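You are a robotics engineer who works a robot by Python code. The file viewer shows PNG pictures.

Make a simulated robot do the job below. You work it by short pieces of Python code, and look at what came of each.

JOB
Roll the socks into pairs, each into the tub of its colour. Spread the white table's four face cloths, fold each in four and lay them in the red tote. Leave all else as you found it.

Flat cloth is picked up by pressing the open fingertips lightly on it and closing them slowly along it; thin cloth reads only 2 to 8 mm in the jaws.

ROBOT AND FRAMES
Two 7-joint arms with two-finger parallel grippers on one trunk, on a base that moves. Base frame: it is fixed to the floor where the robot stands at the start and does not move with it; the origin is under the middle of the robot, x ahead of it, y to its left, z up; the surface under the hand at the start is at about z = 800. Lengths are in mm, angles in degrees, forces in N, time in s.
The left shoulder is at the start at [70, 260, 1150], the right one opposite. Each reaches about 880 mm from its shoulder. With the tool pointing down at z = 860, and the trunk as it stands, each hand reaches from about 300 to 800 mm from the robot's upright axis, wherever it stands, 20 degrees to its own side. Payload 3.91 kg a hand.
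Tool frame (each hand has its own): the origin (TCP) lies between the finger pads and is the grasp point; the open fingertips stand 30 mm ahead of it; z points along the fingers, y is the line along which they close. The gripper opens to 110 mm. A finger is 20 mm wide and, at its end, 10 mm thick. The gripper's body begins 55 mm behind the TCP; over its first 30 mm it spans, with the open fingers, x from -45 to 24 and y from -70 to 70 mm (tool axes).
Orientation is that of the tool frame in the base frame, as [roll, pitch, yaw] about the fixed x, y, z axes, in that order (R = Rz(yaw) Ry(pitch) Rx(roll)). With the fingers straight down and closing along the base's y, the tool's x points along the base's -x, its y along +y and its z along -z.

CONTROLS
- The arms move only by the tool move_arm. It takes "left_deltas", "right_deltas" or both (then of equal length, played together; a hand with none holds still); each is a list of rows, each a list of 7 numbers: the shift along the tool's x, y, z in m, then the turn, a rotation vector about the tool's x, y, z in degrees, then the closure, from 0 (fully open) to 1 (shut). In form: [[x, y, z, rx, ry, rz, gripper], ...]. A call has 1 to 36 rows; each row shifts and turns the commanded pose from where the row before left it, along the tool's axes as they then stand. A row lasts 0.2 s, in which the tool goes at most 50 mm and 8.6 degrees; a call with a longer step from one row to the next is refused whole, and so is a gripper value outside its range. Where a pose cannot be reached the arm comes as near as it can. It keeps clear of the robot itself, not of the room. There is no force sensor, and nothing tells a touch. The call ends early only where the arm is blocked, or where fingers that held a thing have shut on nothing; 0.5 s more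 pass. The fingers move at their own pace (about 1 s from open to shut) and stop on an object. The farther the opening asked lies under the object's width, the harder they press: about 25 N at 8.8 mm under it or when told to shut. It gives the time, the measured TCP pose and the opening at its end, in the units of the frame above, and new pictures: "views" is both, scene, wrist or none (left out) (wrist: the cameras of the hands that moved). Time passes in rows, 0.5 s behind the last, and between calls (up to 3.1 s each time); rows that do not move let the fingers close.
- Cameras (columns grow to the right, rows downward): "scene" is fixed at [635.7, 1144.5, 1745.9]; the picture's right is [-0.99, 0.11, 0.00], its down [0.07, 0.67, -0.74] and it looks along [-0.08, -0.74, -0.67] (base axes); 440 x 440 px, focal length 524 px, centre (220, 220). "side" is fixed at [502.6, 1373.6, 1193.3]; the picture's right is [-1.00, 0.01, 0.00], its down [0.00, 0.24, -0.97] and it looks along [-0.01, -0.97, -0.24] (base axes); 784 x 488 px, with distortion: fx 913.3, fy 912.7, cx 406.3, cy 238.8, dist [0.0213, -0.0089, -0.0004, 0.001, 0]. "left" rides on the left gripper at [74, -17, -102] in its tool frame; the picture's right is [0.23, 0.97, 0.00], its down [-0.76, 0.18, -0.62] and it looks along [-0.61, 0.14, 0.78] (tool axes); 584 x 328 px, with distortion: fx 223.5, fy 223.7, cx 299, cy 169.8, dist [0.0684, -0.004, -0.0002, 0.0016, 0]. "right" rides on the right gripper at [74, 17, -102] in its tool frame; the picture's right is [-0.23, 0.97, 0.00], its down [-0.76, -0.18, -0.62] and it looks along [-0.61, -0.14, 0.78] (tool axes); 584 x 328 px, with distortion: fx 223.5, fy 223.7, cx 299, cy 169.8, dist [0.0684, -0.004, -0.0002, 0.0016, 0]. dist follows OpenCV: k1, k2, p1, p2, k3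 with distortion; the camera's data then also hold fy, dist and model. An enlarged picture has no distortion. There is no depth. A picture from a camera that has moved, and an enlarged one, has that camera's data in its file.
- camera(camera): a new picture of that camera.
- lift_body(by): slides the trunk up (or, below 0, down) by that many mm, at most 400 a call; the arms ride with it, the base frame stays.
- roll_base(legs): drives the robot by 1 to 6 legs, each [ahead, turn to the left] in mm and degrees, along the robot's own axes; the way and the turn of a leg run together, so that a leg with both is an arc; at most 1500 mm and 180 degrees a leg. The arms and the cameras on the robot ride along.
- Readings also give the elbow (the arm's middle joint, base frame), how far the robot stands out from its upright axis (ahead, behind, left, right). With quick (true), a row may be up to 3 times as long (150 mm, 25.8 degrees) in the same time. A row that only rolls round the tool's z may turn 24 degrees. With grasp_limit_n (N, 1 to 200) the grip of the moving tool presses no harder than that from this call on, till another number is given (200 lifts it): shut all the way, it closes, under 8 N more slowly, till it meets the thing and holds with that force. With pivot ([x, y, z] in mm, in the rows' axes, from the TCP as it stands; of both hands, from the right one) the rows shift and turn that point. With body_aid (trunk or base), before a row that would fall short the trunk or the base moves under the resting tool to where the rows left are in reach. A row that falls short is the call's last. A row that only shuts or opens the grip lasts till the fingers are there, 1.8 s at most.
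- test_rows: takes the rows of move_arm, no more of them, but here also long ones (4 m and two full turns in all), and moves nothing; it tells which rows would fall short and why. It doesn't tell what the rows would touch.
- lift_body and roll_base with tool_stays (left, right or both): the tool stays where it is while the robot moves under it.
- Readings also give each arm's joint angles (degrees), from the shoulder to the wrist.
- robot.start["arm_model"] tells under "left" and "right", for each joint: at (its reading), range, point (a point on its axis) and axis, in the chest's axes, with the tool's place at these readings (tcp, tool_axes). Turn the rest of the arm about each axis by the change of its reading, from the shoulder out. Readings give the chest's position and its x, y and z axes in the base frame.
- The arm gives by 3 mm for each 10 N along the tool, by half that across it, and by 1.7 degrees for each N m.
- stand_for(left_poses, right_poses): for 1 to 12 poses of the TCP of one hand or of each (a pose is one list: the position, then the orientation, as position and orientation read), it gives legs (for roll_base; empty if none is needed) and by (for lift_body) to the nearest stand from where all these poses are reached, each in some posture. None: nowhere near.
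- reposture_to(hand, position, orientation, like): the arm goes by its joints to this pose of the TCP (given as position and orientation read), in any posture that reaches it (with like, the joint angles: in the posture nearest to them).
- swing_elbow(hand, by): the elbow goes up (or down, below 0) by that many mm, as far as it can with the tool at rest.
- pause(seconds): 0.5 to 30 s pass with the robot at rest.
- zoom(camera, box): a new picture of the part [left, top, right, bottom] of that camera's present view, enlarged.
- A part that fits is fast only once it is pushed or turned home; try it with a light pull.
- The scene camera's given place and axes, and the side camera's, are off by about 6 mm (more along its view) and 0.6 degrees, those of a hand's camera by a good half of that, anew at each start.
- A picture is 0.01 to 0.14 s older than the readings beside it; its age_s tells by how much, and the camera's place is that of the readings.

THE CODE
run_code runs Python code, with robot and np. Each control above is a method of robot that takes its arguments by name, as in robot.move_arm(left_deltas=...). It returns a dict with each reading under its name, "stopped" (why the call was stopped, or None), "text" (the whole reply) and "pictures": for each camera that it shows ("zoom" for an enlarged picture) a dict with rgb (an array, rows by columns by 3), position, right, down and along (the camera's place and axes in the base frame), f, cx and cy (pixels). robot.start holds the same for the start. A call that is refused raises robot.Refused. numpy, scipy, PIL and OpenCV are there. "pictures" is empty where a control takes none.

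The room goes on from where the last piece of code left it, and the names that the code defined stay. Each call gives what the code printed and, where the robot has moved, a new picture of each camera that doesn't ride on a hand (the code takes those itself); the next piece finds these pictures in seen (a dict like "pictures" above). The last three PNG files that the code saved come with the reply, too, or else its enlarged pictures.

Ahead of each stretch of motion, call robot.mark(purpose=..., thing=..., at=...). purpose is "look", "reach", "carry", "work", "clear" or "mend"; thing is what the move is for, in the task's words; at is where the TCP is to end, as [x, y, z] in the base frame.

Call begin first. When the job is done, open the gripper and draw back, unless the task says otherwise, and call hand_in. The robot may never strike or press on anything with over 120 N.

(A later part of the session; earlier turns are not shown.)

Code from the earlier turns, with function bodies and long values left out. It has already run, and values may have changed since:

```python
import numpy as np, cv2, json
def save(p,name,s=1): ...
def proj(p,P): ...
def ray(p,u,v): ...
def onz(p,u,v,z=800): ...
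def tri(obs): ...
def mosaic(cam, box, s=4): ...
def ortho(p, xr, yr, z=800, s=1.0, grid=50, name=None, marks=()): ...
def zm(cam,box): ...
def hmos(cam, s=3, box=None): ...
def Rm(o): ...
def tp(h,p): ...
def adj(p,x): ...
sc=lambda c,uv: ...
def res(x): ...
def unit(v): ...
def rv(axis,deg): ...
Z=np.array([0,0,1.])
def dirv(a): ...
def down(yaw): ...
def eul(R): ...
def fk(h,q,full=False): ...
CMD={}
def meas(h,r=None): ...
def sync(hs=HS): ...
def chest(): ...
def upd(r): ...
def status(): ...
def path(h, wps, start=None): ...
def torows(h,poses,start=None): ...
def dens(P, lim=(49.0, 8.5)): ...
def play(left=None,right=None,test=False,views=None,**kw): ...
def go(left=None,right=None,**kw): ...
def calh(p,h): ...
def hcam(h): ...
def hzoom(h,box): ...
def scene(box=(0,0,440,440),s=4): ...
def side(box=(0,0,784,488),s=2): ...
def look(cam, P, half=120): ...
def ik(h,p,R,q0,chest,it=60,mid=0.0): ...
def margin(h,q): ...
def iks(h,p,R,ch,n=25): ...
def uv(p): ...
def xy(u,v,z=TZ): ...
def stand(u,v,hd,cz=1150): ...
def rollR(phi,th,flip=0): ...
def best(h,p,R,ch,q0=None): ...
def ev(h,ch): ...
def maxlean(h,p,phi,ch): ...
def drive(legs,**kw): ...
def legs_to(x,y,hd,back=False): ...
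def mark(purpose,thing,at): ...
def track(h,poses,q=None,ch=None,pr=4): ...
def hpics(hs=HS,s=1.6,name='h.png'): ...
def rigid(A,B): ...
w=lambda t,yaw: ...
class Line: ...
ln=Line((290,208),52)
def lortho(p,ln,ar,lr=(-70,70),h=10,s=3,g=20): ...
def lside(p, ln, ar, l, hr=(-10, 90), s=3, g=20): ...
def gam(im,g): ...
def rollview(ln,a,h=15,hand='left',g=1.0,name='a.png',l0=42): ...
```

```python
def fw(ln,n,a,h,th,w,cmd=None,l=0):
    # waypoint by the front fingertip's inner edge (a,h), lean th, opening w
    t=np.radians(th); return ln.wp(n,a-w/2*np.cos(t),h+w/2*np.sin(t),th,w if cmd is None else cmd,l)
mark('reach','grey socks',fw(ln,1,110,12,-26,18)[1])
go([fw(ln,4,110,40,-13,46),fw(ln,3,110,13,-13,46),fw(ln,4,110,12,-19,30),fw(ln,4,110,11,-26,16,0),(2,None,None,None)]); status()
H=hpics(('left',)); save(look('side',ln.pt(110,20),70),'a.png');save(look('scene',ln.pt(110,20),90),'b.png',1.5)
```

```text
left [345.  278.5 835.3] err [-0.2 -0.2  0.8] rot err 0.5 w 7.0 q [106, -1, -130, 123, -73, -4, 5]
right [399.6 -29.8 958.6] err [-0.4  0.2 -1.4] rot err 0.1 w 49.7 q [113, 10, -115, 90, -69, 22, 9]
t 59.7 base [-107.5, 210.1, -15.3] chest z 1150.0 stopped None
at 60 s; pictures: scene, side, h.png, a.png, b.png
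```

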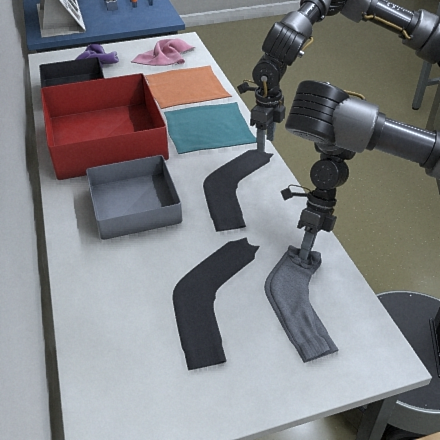

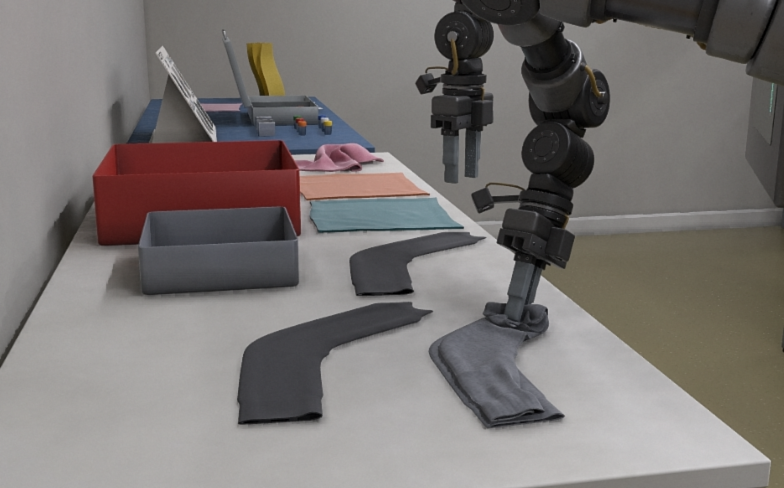

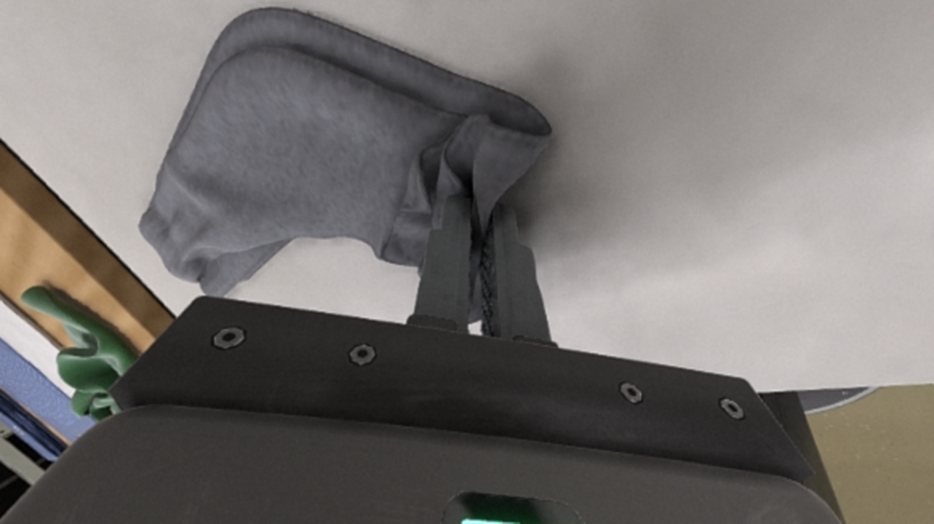

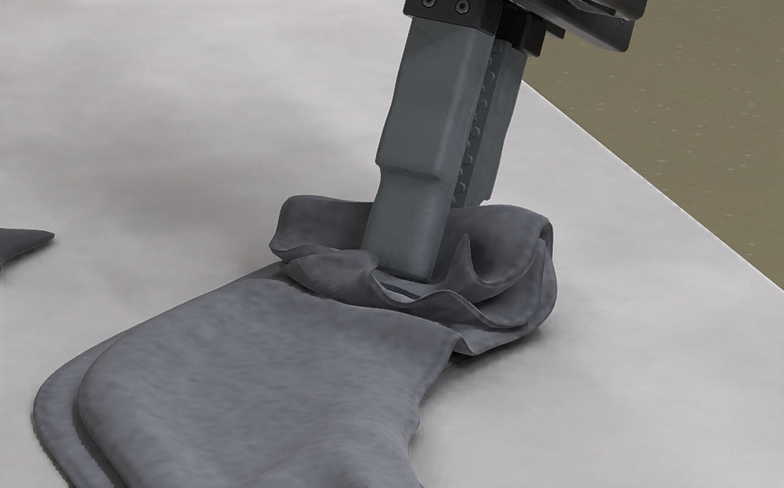

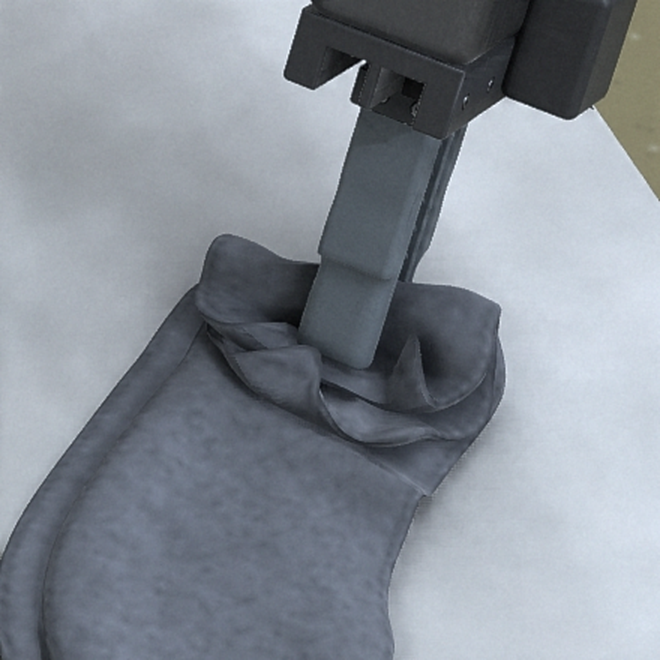

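```python
mark('work','grey socks',ln.pose(168,32,55)[0])
go([ln.wp(3,108,32,-3),ln.wp(4,135,50,27),ln.wp(4,168,32,55)]); status()
H=hpics(('left',)); save(look('side',ln.pt(150,20),70),'a.png')
```

```text
left [408.7 361.2 848.4] err [ 0.1  1.4 -0.8] rot err 0.5 w 6.6 q [93, 53, -123, 93, -36, 52, -61]
right [400.  -29.4 958.6] err [ 0.   0.6 -1.4] rot err 0.1 w 49.7 q [113, 10, -115, 90, -69, 23, 9]
t 62.4 base [-107.5, 210.1, -15.3] chest z 1149.1 stopped None
at 62 s; pictures: scene, side, h.png, a.png
```

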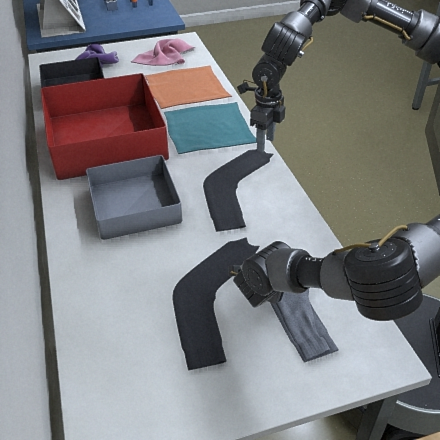

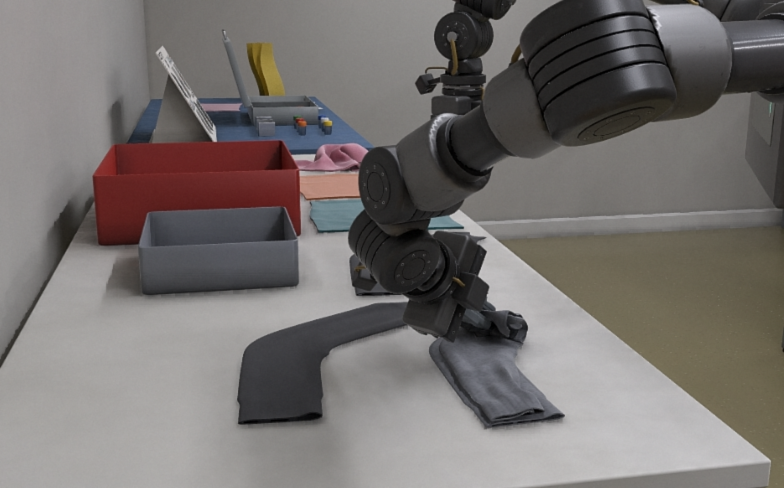

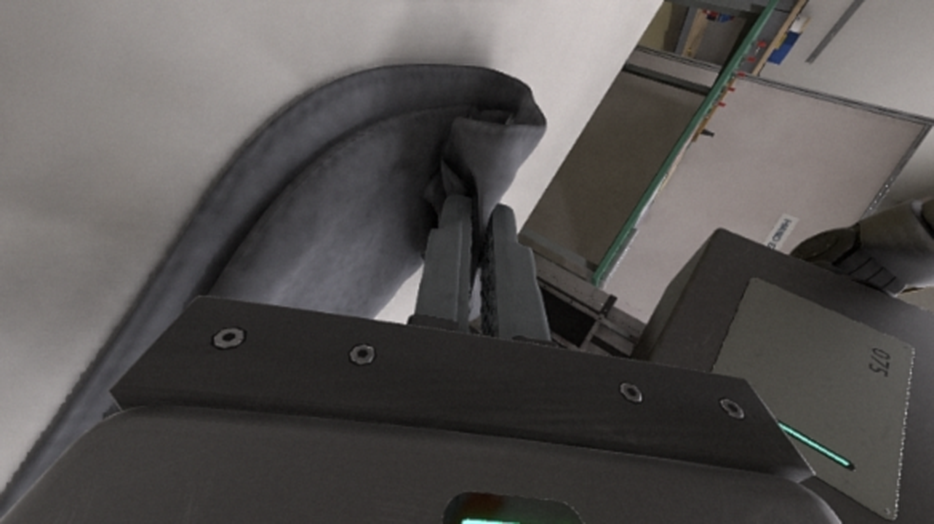

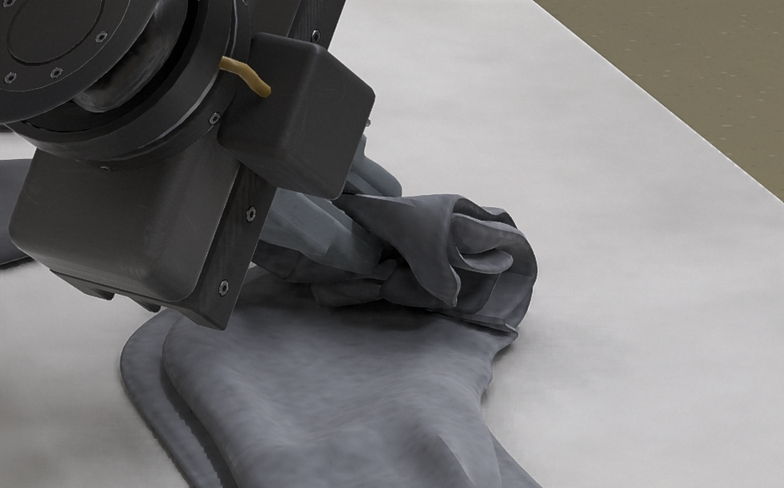

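```python
l2=Line(ln.pt(170)[:2],70)
mark('work','grey socks',l2.pose(0,70,-10)[0])
go([ln.wp(3,182,28,55),ln.wp(3,183,29,55,20),ln.wp(4,218,50,50,24),l2.wp(4,35,80,25,45),l2.wp(5,0,70,-10,70)]); status()
_=rollview(ln,180,25); save(_[1],'b.png'); save(_[0],'c.png',1.6)
```

```text
left [392.9 337.9 899.6] err [0.  0.8 0.1] rot err 0.5 w 70.0 q [113, 27, -123, 122, -71, 5, -5]
right [399.8 -29.2 958.7] err [-0.2  0.8 -1.3] rot err 0.1 w 49.7 q [113, 10, -115, 90, -69, 23, 9]
t 66.8 base [-107.6, 210.1, -15.3] chest z 1149.1 stopped None
at 67 s; pictures: scene, side, a.png, b.png, c.png
```

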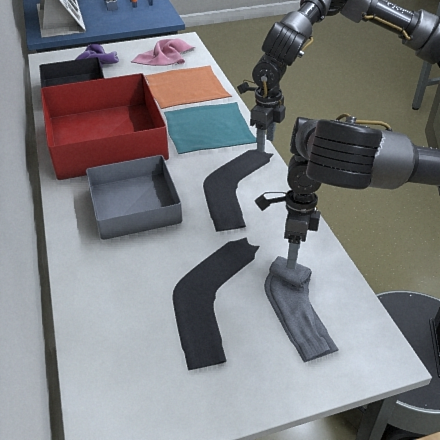

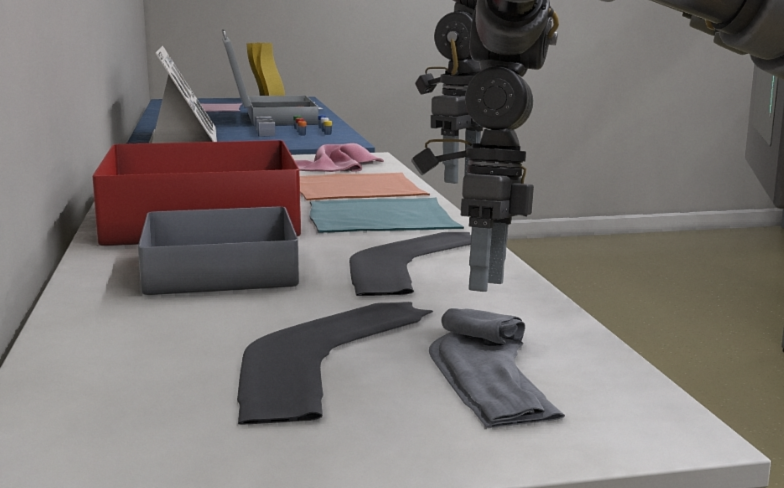

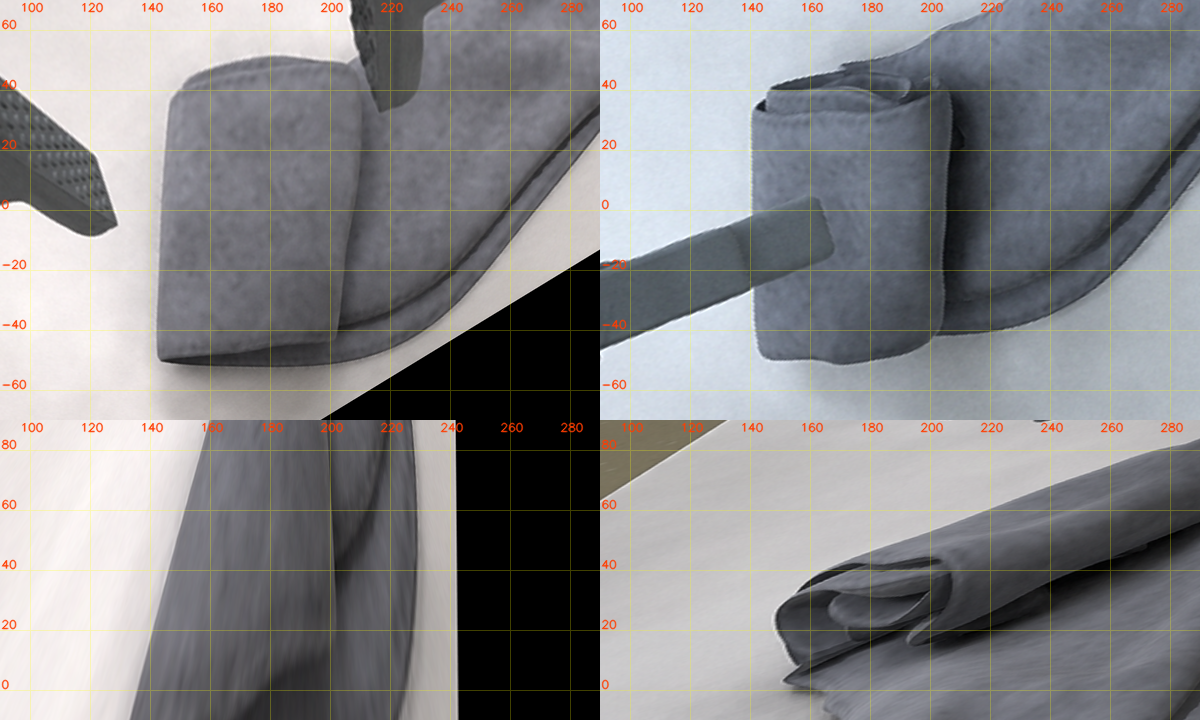

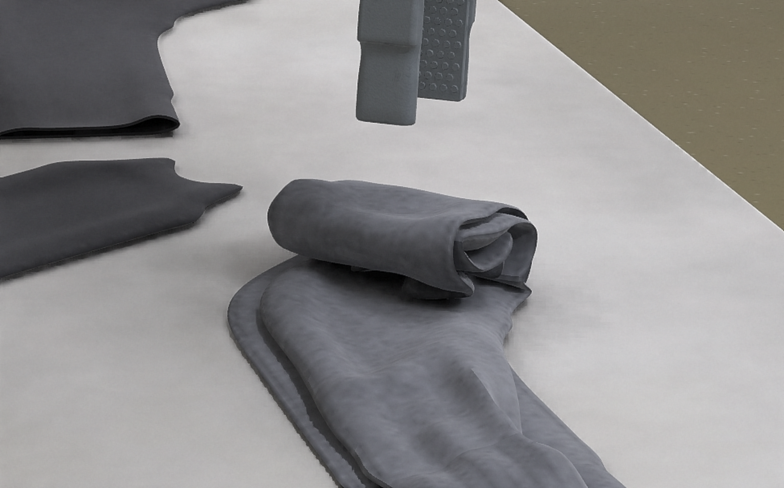

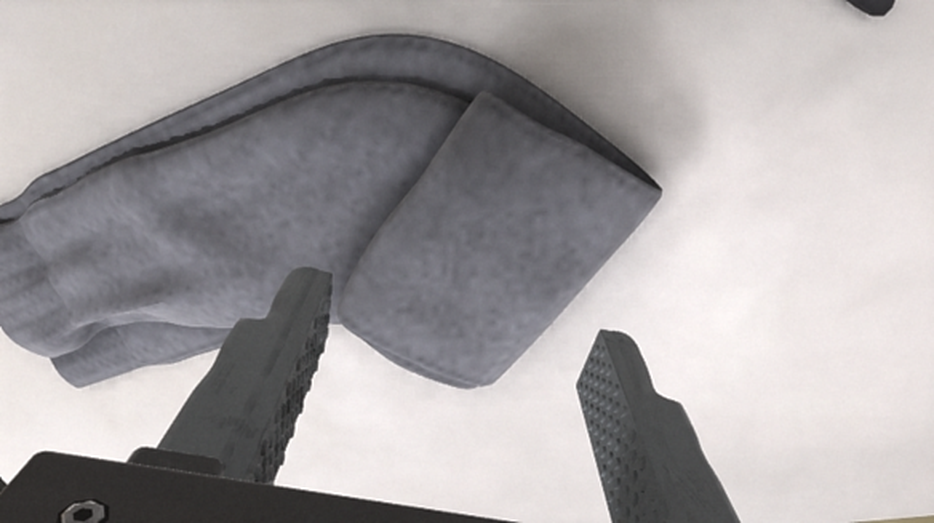

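```python
l3=Line((417,369),101); lm=Line(ln.pt(204)[:2],79)
mark('reach','grey socks',fw(ln,1,192,17,-27,14)[1])
go([fw(ln,4,194,52,-16,62),fw(ln,3,194,20,-16,62),fw(ln,4,192,18,-22,36),fw(ln,4,190,16,-28,14,0),(1,None,None,None)]); status()
a1=look('side',ln.pt(190,20),70)
mark('work','grey socks',l3.pose(52,36,55,-5)[0])
go([Line(ln.o[:2],58).wp(4,190,42,-2,l=-16),lm.wp(5,12,60,27,l=2),l3.wp(5,52,36,55,l=-5)]); status()
H=hpics(('left',)); save(a1,'a.png');save(look('side',l3.pt(40,20),80),'b.png')
```

```text
left [394.8 342.5 839.1] err [ 0.3  0.7 -0.1] rot err 0.1 w 11.9 q [106, 11, -133, 122, -76, -9, -6]
right [399.6 -30.  958.6] err [-0.4  0.  -1.4] rot err 0.2 w 49.7 q [113, 10, -115, 90, -69, 22, 9]
t 70.9 base [-107.5, 210.1, -15.3] chest z 1149.7 stopped None
left [407.7 446.5 852. ] err [ 0.4  1.4 -1.2] rot err 0.4 w 11.5 q [87, 82, -119, 115, -15, 18, -32]
right [399.9 -30.  958.4] err [-0.1  0.  -1.6] rot err 0.1 w 49.7 q [113, 10, -115, 90, -69, 22, 9]
t 74.3 base [-107.5, 210.1, -15.3] chest z 1149.7 stopped None
at 75 s; pictures: scene, side, h.png, a.png, b.png
```

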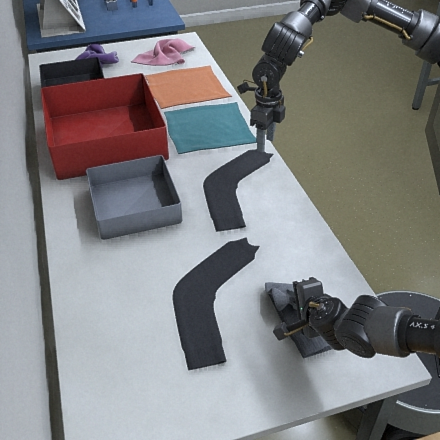

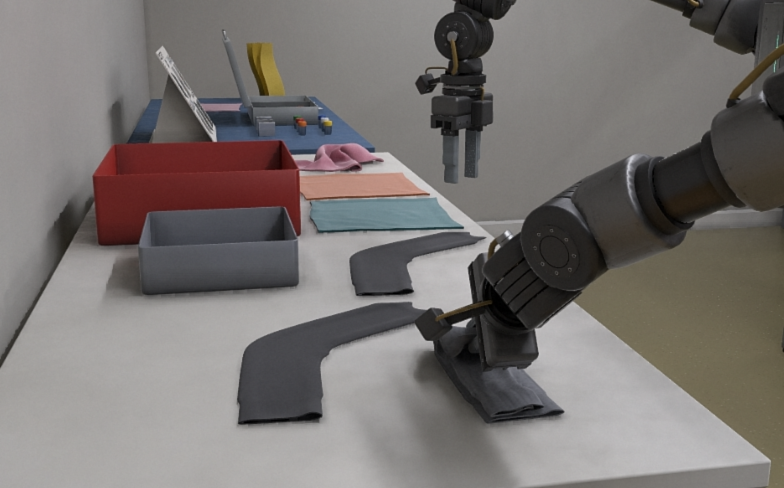

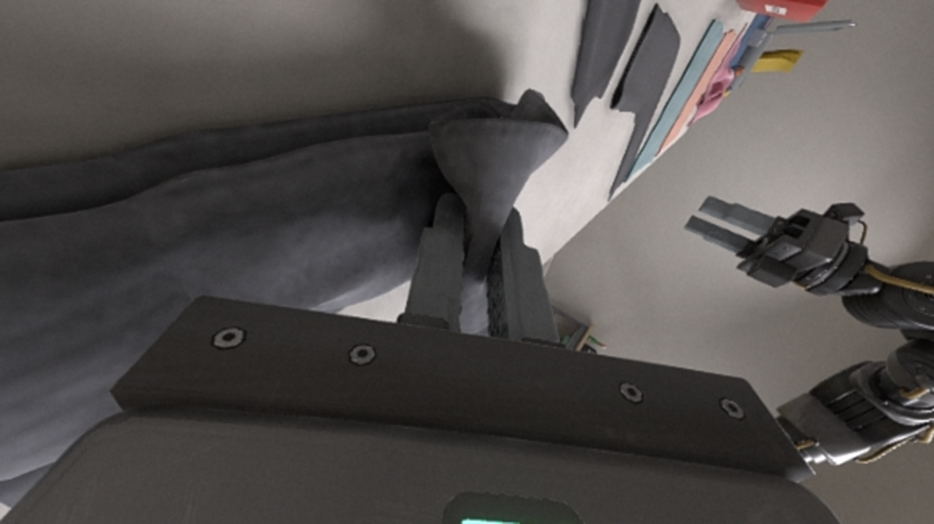

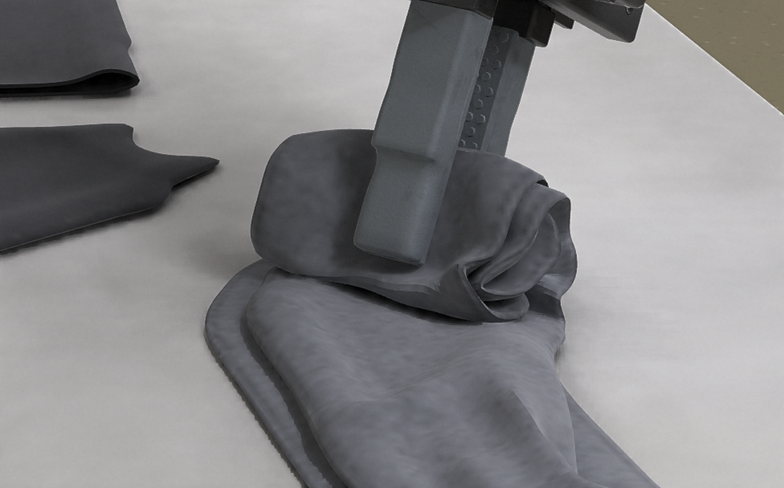

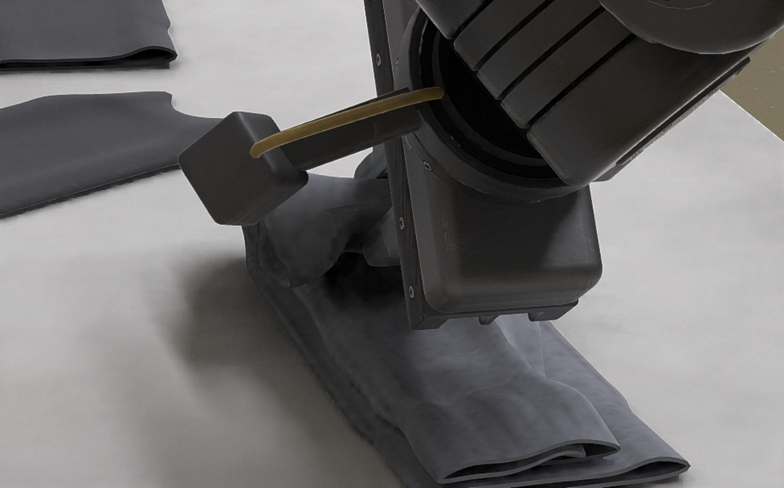

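```python
mark('work','grey socks',l3.pose(55,78,-10)[0])
go([l3.wp(3,66,32,57,l=-5),l3.wp(3,67,33,57,26,l=-5),l3.wp(4,104,56,50,30,l=-5),l3.wp(4,88,88,25,50,l=-5),l3.wp(5,55,78,-10,72,l=-5)]); status()
_=rollview(l3,70,28); save(_[1],'b.png'); save(_[0],'c.png',1.6)
```

```text
left [412.3 420.1 907.6] err [-0.1  1.3  0.1] rot err 0.5 w 71.8 q [114, 40, -124, 118, -76, 10, 10]
right [399.7 -30.4 958.3] err [-0.3 -0.4 -1.7] rot err 0.2 w 49.7 q [113, 10, -115, 90, -69, 22, 9]
t 79.3 base [-107.5, 210.1, -15.3] chest z 1149.8 stopped None
at 79 s; pictures: scene, side, a.png, b.png, c.png
```

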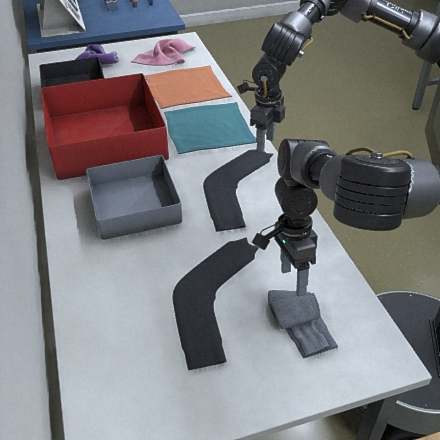

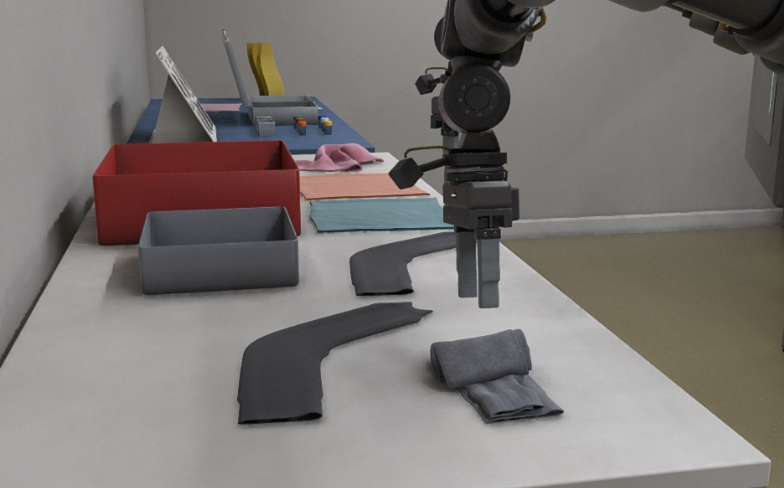

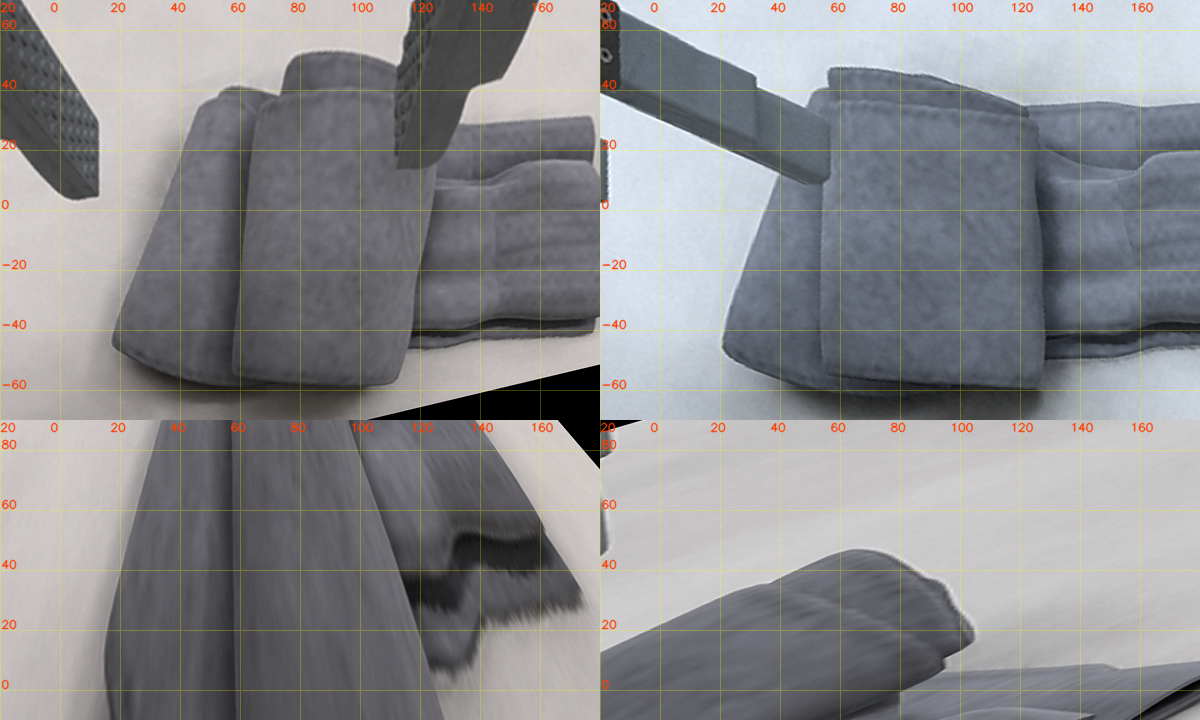

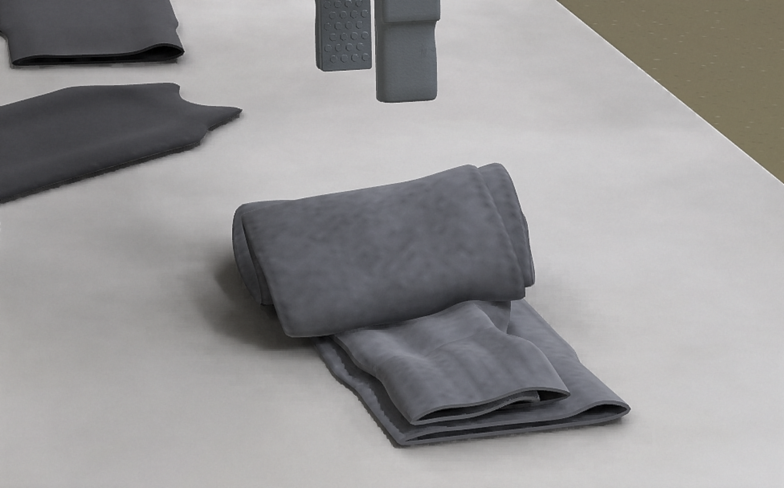

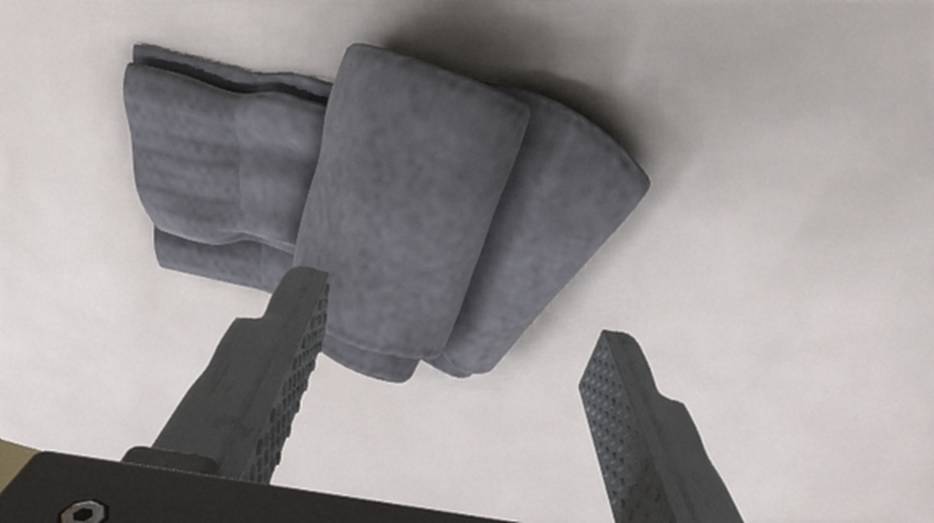

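```python
L_=-9
mark('reach','grey socks',fw(l3,1,108,17,-22,14,l=L_)[1])
p=path('left',[fw(l3,4,116,58,-10,68,l=L_),fw(l3,3,116,20,-10,68,l=L_),fw(l3,4,112,18,-16,38,l=L_),fw(l3,4,108,17,-22,14,0,l=L_),(1,None,None,None)])
play(p); status()
a1=look('side',l3.pt(90,20),80); h1=hcam('left')
mark('work','grey socks',l3.pose(135,38,56,L_)[0])
p=path('left',[l3.wp(4,100,48,2,l=L_),l3.wp(4,112,62,28,l=L_),l3.wp(4,135,38,56,l=L_)]); print(track('left',p,pr=0)); play(p); status()
save(np.vstack([h1['rgb'],hcam('left')['rgb']]),'h.png',1.6); save(a1,'a.png');save(look('scene',l3.pt(120,20),110),'b.png',1.5)
```

```text
left [409.1 459.5 843.1] err [0.5 0.2 0.9] rot err 0.4 w 14.7 q [107, 34, -132, 113, -77, 4, 9]
right [399.4 -30.3 958.6] err [-0.6 -0.3 -1.4] rot err 0.2 w 49.7 q [113, 10, -115, 90, -69, 22, 9]
t 83.0 base [-107.5, 210.1, -15.3] chest z 1150.9 stopped None
(np.float64(9.344331711748467), array([  76.71415393,   90.96969651, -107.34710984,  108.50113544,
        -20.62510923,   31.88780686,  -40.03374046]))
left [395.6 530.2 853.6] err [ 0.3  2.5 -1.2] rot err 0.2 w 12.6 q [98, 91, -128, 108, -21, 32, -40]
right [399.5 -29.6 958.8] err [-0.5  0.4 -1.2] rot err 0.1 w 49.7 q [113, 10, -115, 90, -69, 22, 9]
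t 85.9 base [-107.5, 210.1, -15.3] chest z 1150.6 stopped None
at 86 s; pictures: scene, side, h.png, a.png, b.png
```

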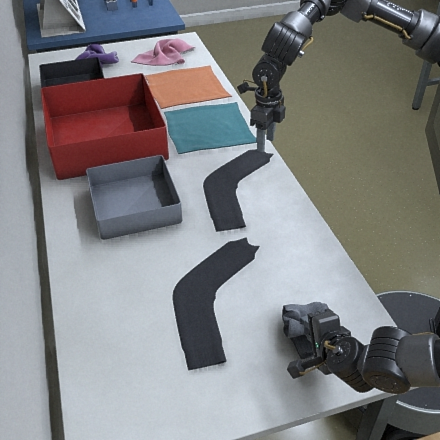

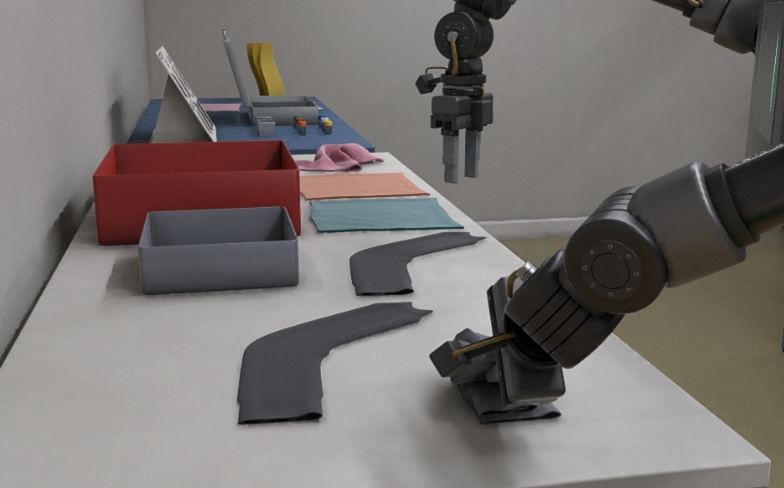

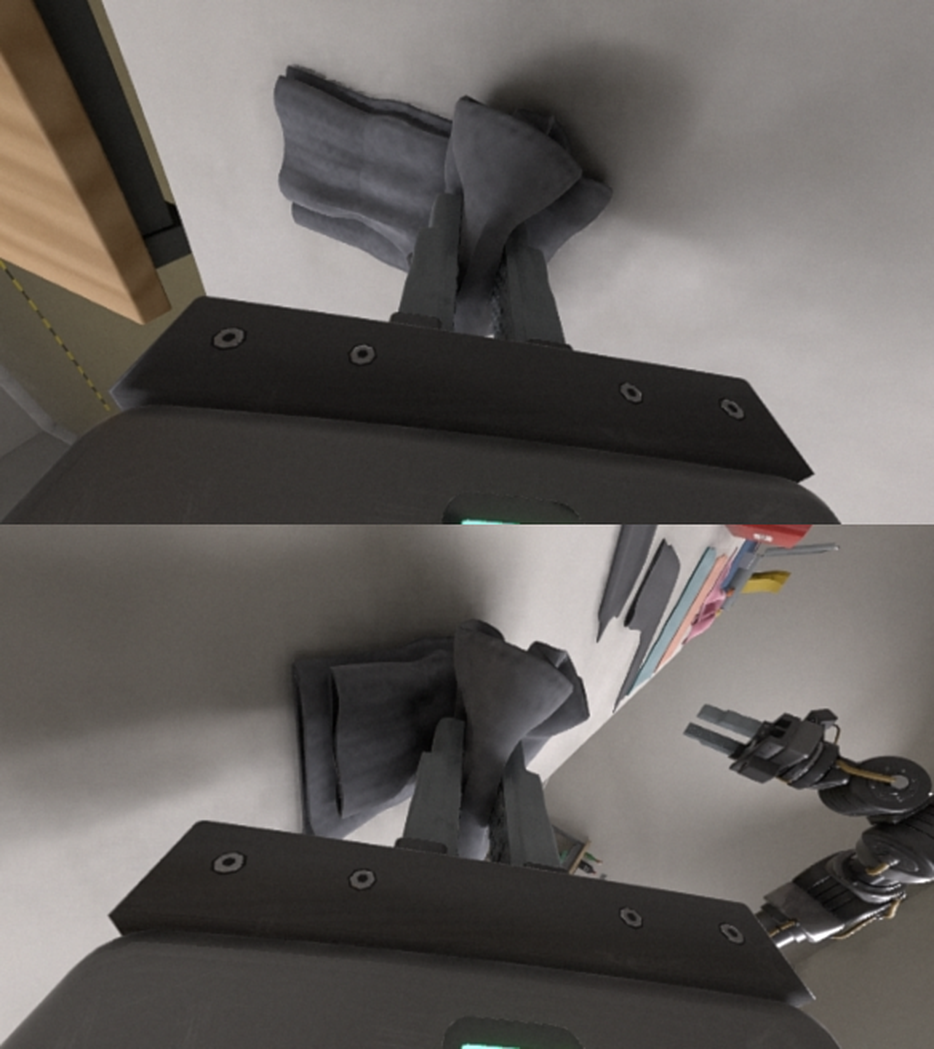

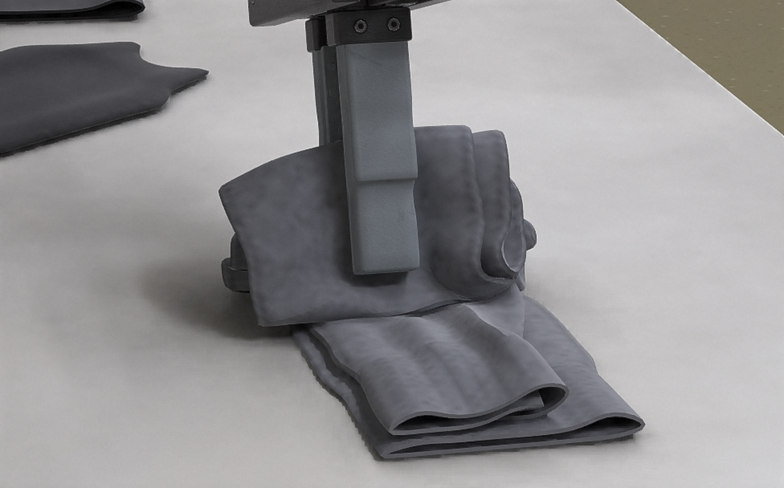

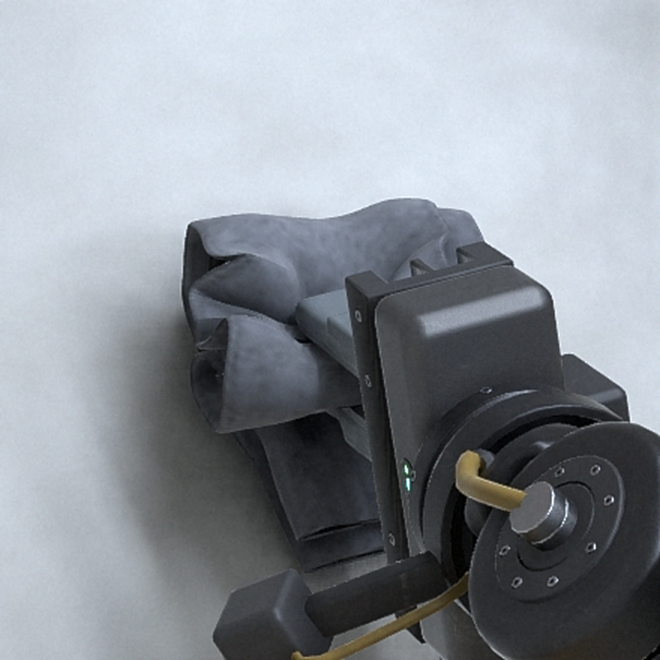

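```python
mark('work','grey socks',l3.pose(140,85,-5,L_)[0])
p=path('left',[l3.wp(3,148,34,58,l=L_),l3.wp(3,149,35,58,28,l=L_),l3.wp(4,184,58,50,32,l=L_),l3.wp(4,170,92,25,60,l=L_),l3.wp(5,140,85,-5,100,l=L_)]); print(track('left',p,pr=0)); play(p); status()
_=rollview(l3,140,30); save(_[1],'b.png'); save(_[0],'c.png',1.6)
```

```text
(np.float64(2.072621635233048), array([ 115.54936278,   58.51039047, -120.13829554,  122.5347703 ,
        -81.36289218,    6.49809648,   -3.15331543]))
left [399.7 506.9 914.4] err [ 0.1  1.3 -0.5] rot err 0.4 w 99.8 q [113, 60, -117, 123, -83, 6, -3]
right [399.9 -30.2 958.3] err [-0.1 -0.2 -1.7] rot err 0.1 w 49.7 q [113, 10, -115, 90, -69, 22, 9]
t 90.5 base [-107.5, 210.1, -15.3] chest z 1149.9 stopped None
at 90 s; pictures: scene, side, a.png, b.png, c.png
```

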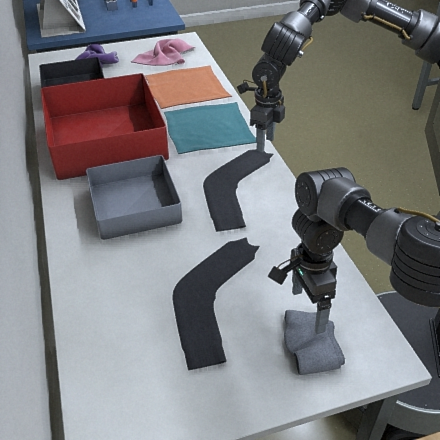

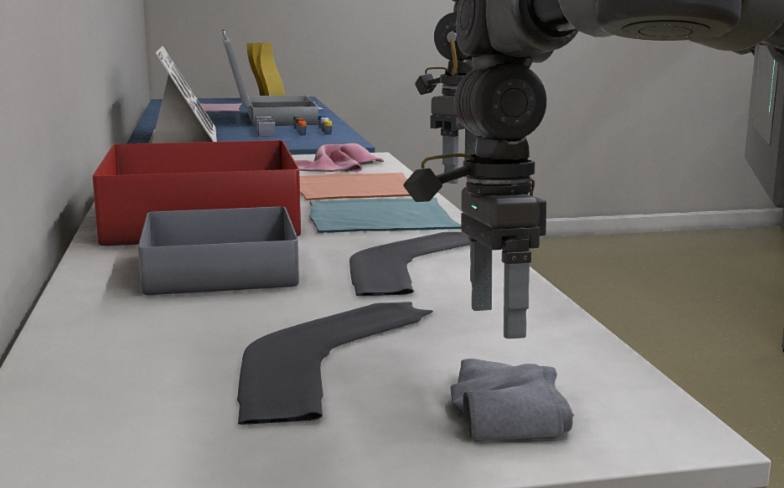

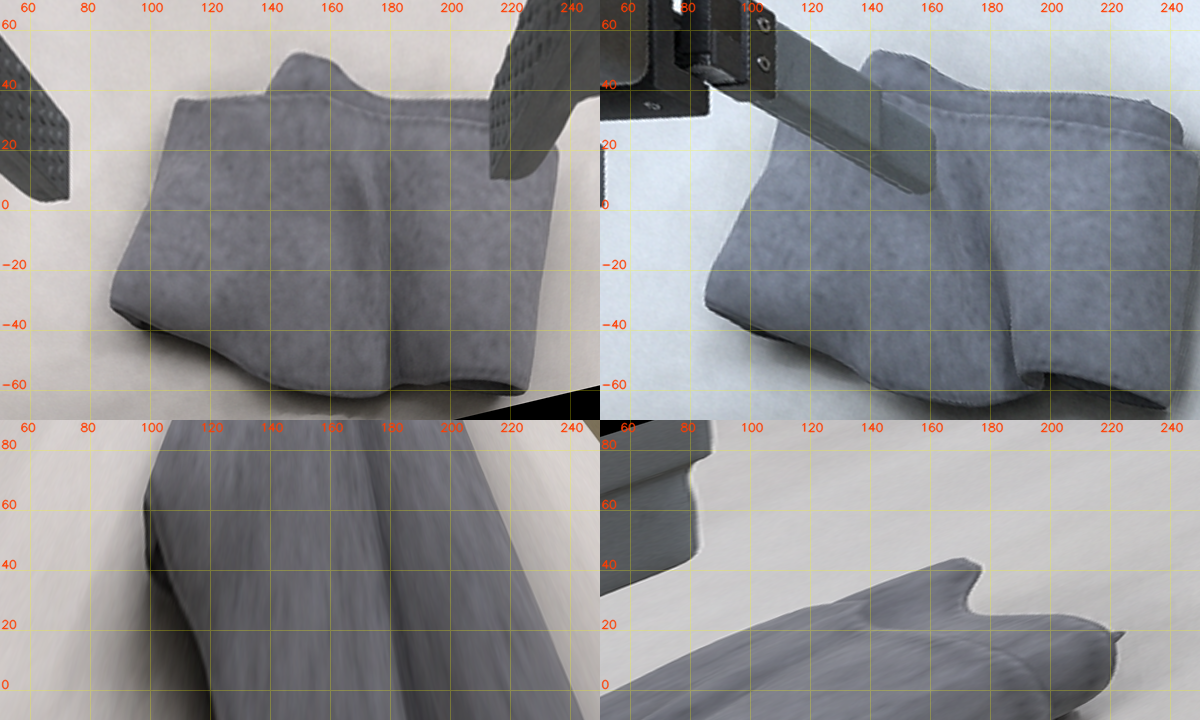

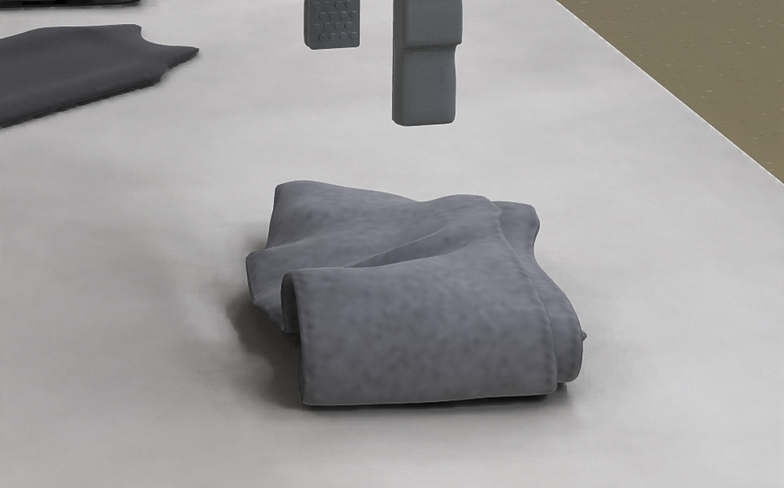

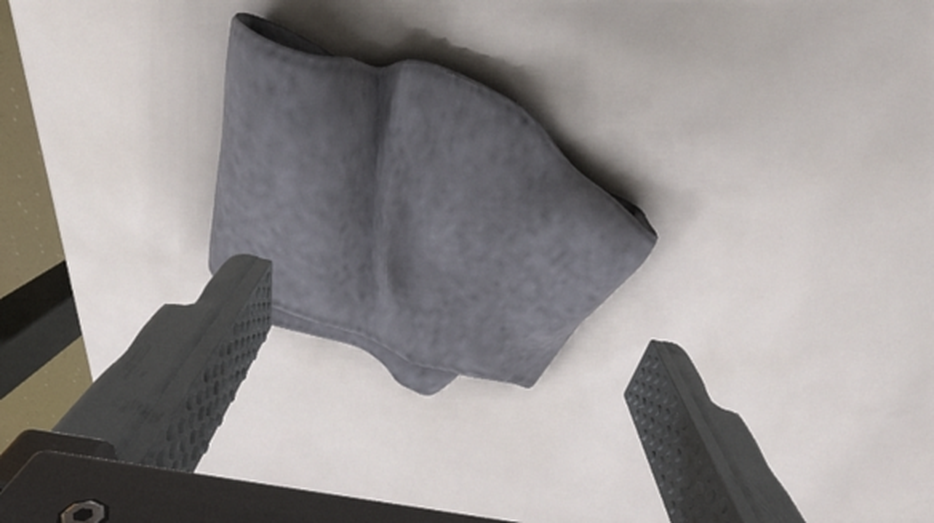

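```python
mark('mend','grey socks',fw(l3,1,200,21,-33,14,l=L_)[1])
drive([[0,20]],tool_stays='both'); CMD['left'][2]=100.; status()
p=path('left',[fw(l3,4,200,62,-10,54,l=L_),fw(l3,3,200,24,-11,54,l=L_),fw(l3,4,200,23,-20,32,l=L_),fw(l3,4,200,21,-33,14,0,l=L_),(1,None,None,None)]); print(track('left',p,pr=0))
play(p); status()
save(hzoom('left',[110,0,490,213]),'h.png',1.6); save(look('side',l3.pt(190,20),80),'a.png');save(look('scene',l3.pt(180,20),100),'b.png',1.5)
```

```text
left [399.6 507.7 913.8] err [0. 0. 0.] rot err 0.0 w 99.8 q [106, 29, -112, 101, -78, 10, -14]
right [399.7 -29.3 958.7] err [0. 0. 0.] rot err 0.0 w 49.7 q [117, 39, -117, 114, -73, 15, 23]
t 94.5 base [-108.0, 213.2, 5.3] chest z 1151.1 stopped None
(np.float64(4.317424103809373), array([ 103.38056547,    8.73636016, -136.10320113,   91.3928261 ,
        -79.20064156,    9.21464305,   -8.31124254]))
left [391.9 544.2 845.1] err [-0.  -1.   2.8] rot err 0.1 w 8.0 q [104, 8, -137, 92, -78, 10, -8]
right [399.2 -29.9 958.6] err [-0.5 -0.6 -0.1] rot err 0.0 w 49.7 q [117, 39, -117, 114, -73, 15, 23]
t 98.1 base [-108.0, 213.2, 5.3] chest z 1150.9 stopped None
at 98 s; pictures: scene, side, h.png, a.png, b.png
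```

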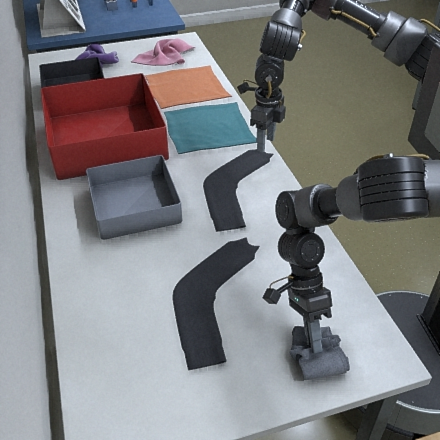

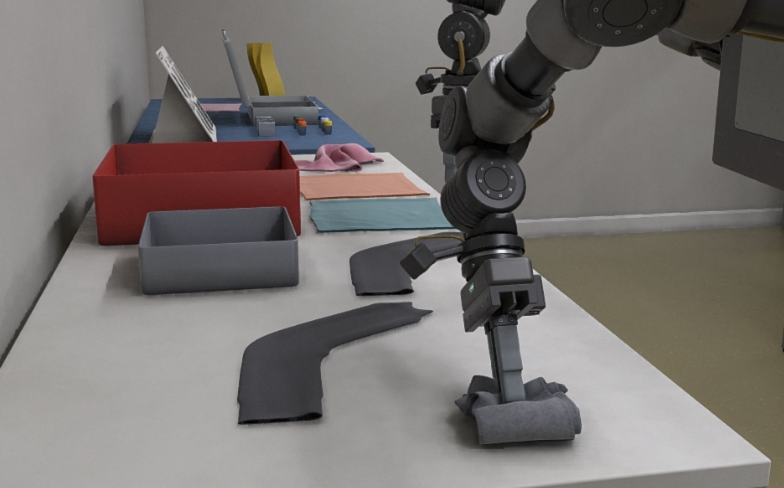

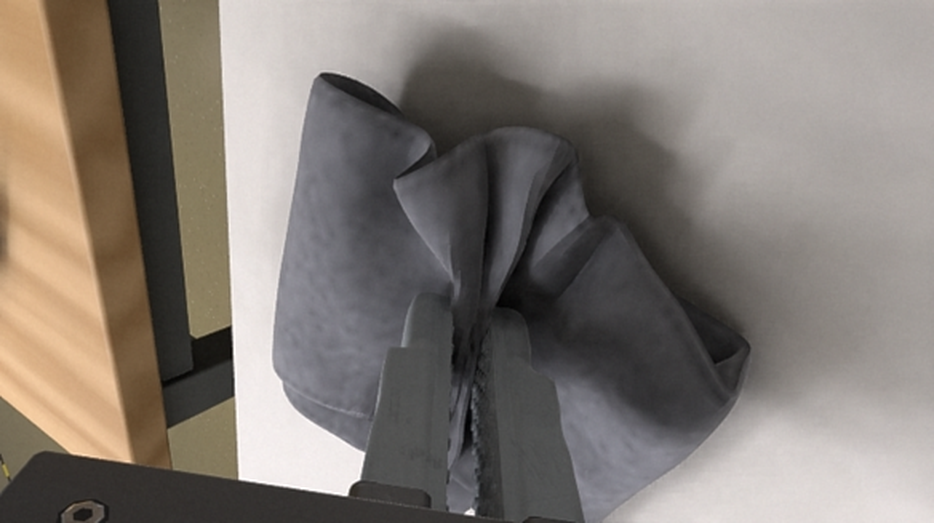

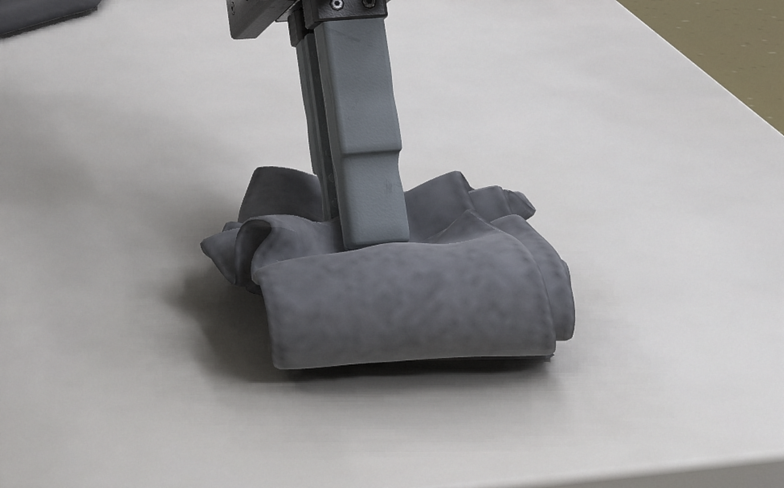

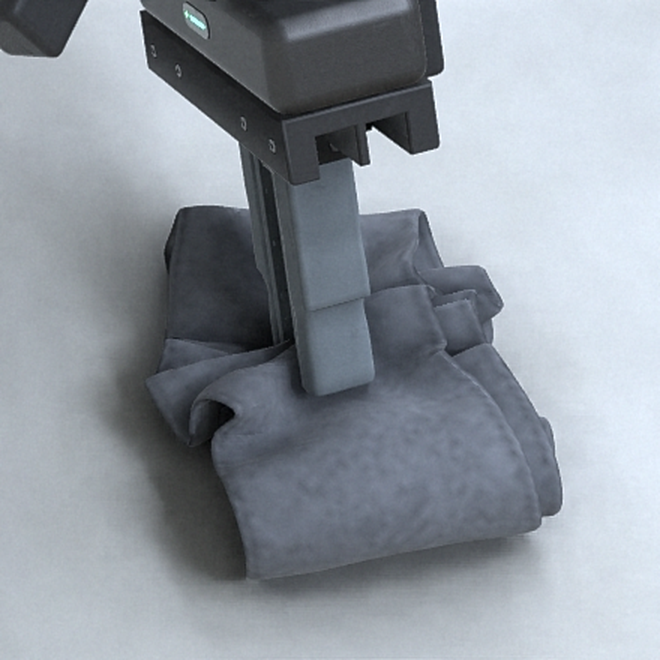

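```python
mark('mend','grey socks',l3.pose(205,65,-15,L_)[0])
p=path('left',[fw(l3,5,200,24,-15,50,l=L_),l3.wp(5,200,68,-15,90,l=L_)]); print(track('left',p,pr=0)); play(p); status()
_=rollview(l3,170,30); save(_[1],'b.png'); save(_[0],'c.png',1.6)
```

```text
(np.float64(7.556089796911806), array([ 111.01482559,   25.9325092 , -126.99527831,  100.97831842,
        -74.66003741,   10.14369801,  -14.53809261]))
left [389.  559.9 896.9] err [-0.2  0.5 -0.1] rot err 0.1 w 90.3 q [113, 25, -131, 102, -71, 11, -14]
right [399.7 -29.6 958.6] err [ 0.  -0.3 -0.1] rot err 0.0 w 49.7 q [117, 39, -117, 114, -73, 15, 23]
t 100.7 base [-108.0, 213.2, 5.3] chest z 1150.9 stopped None
at 101 s; pictures: scene, side, a.png, b.png, c.png
```

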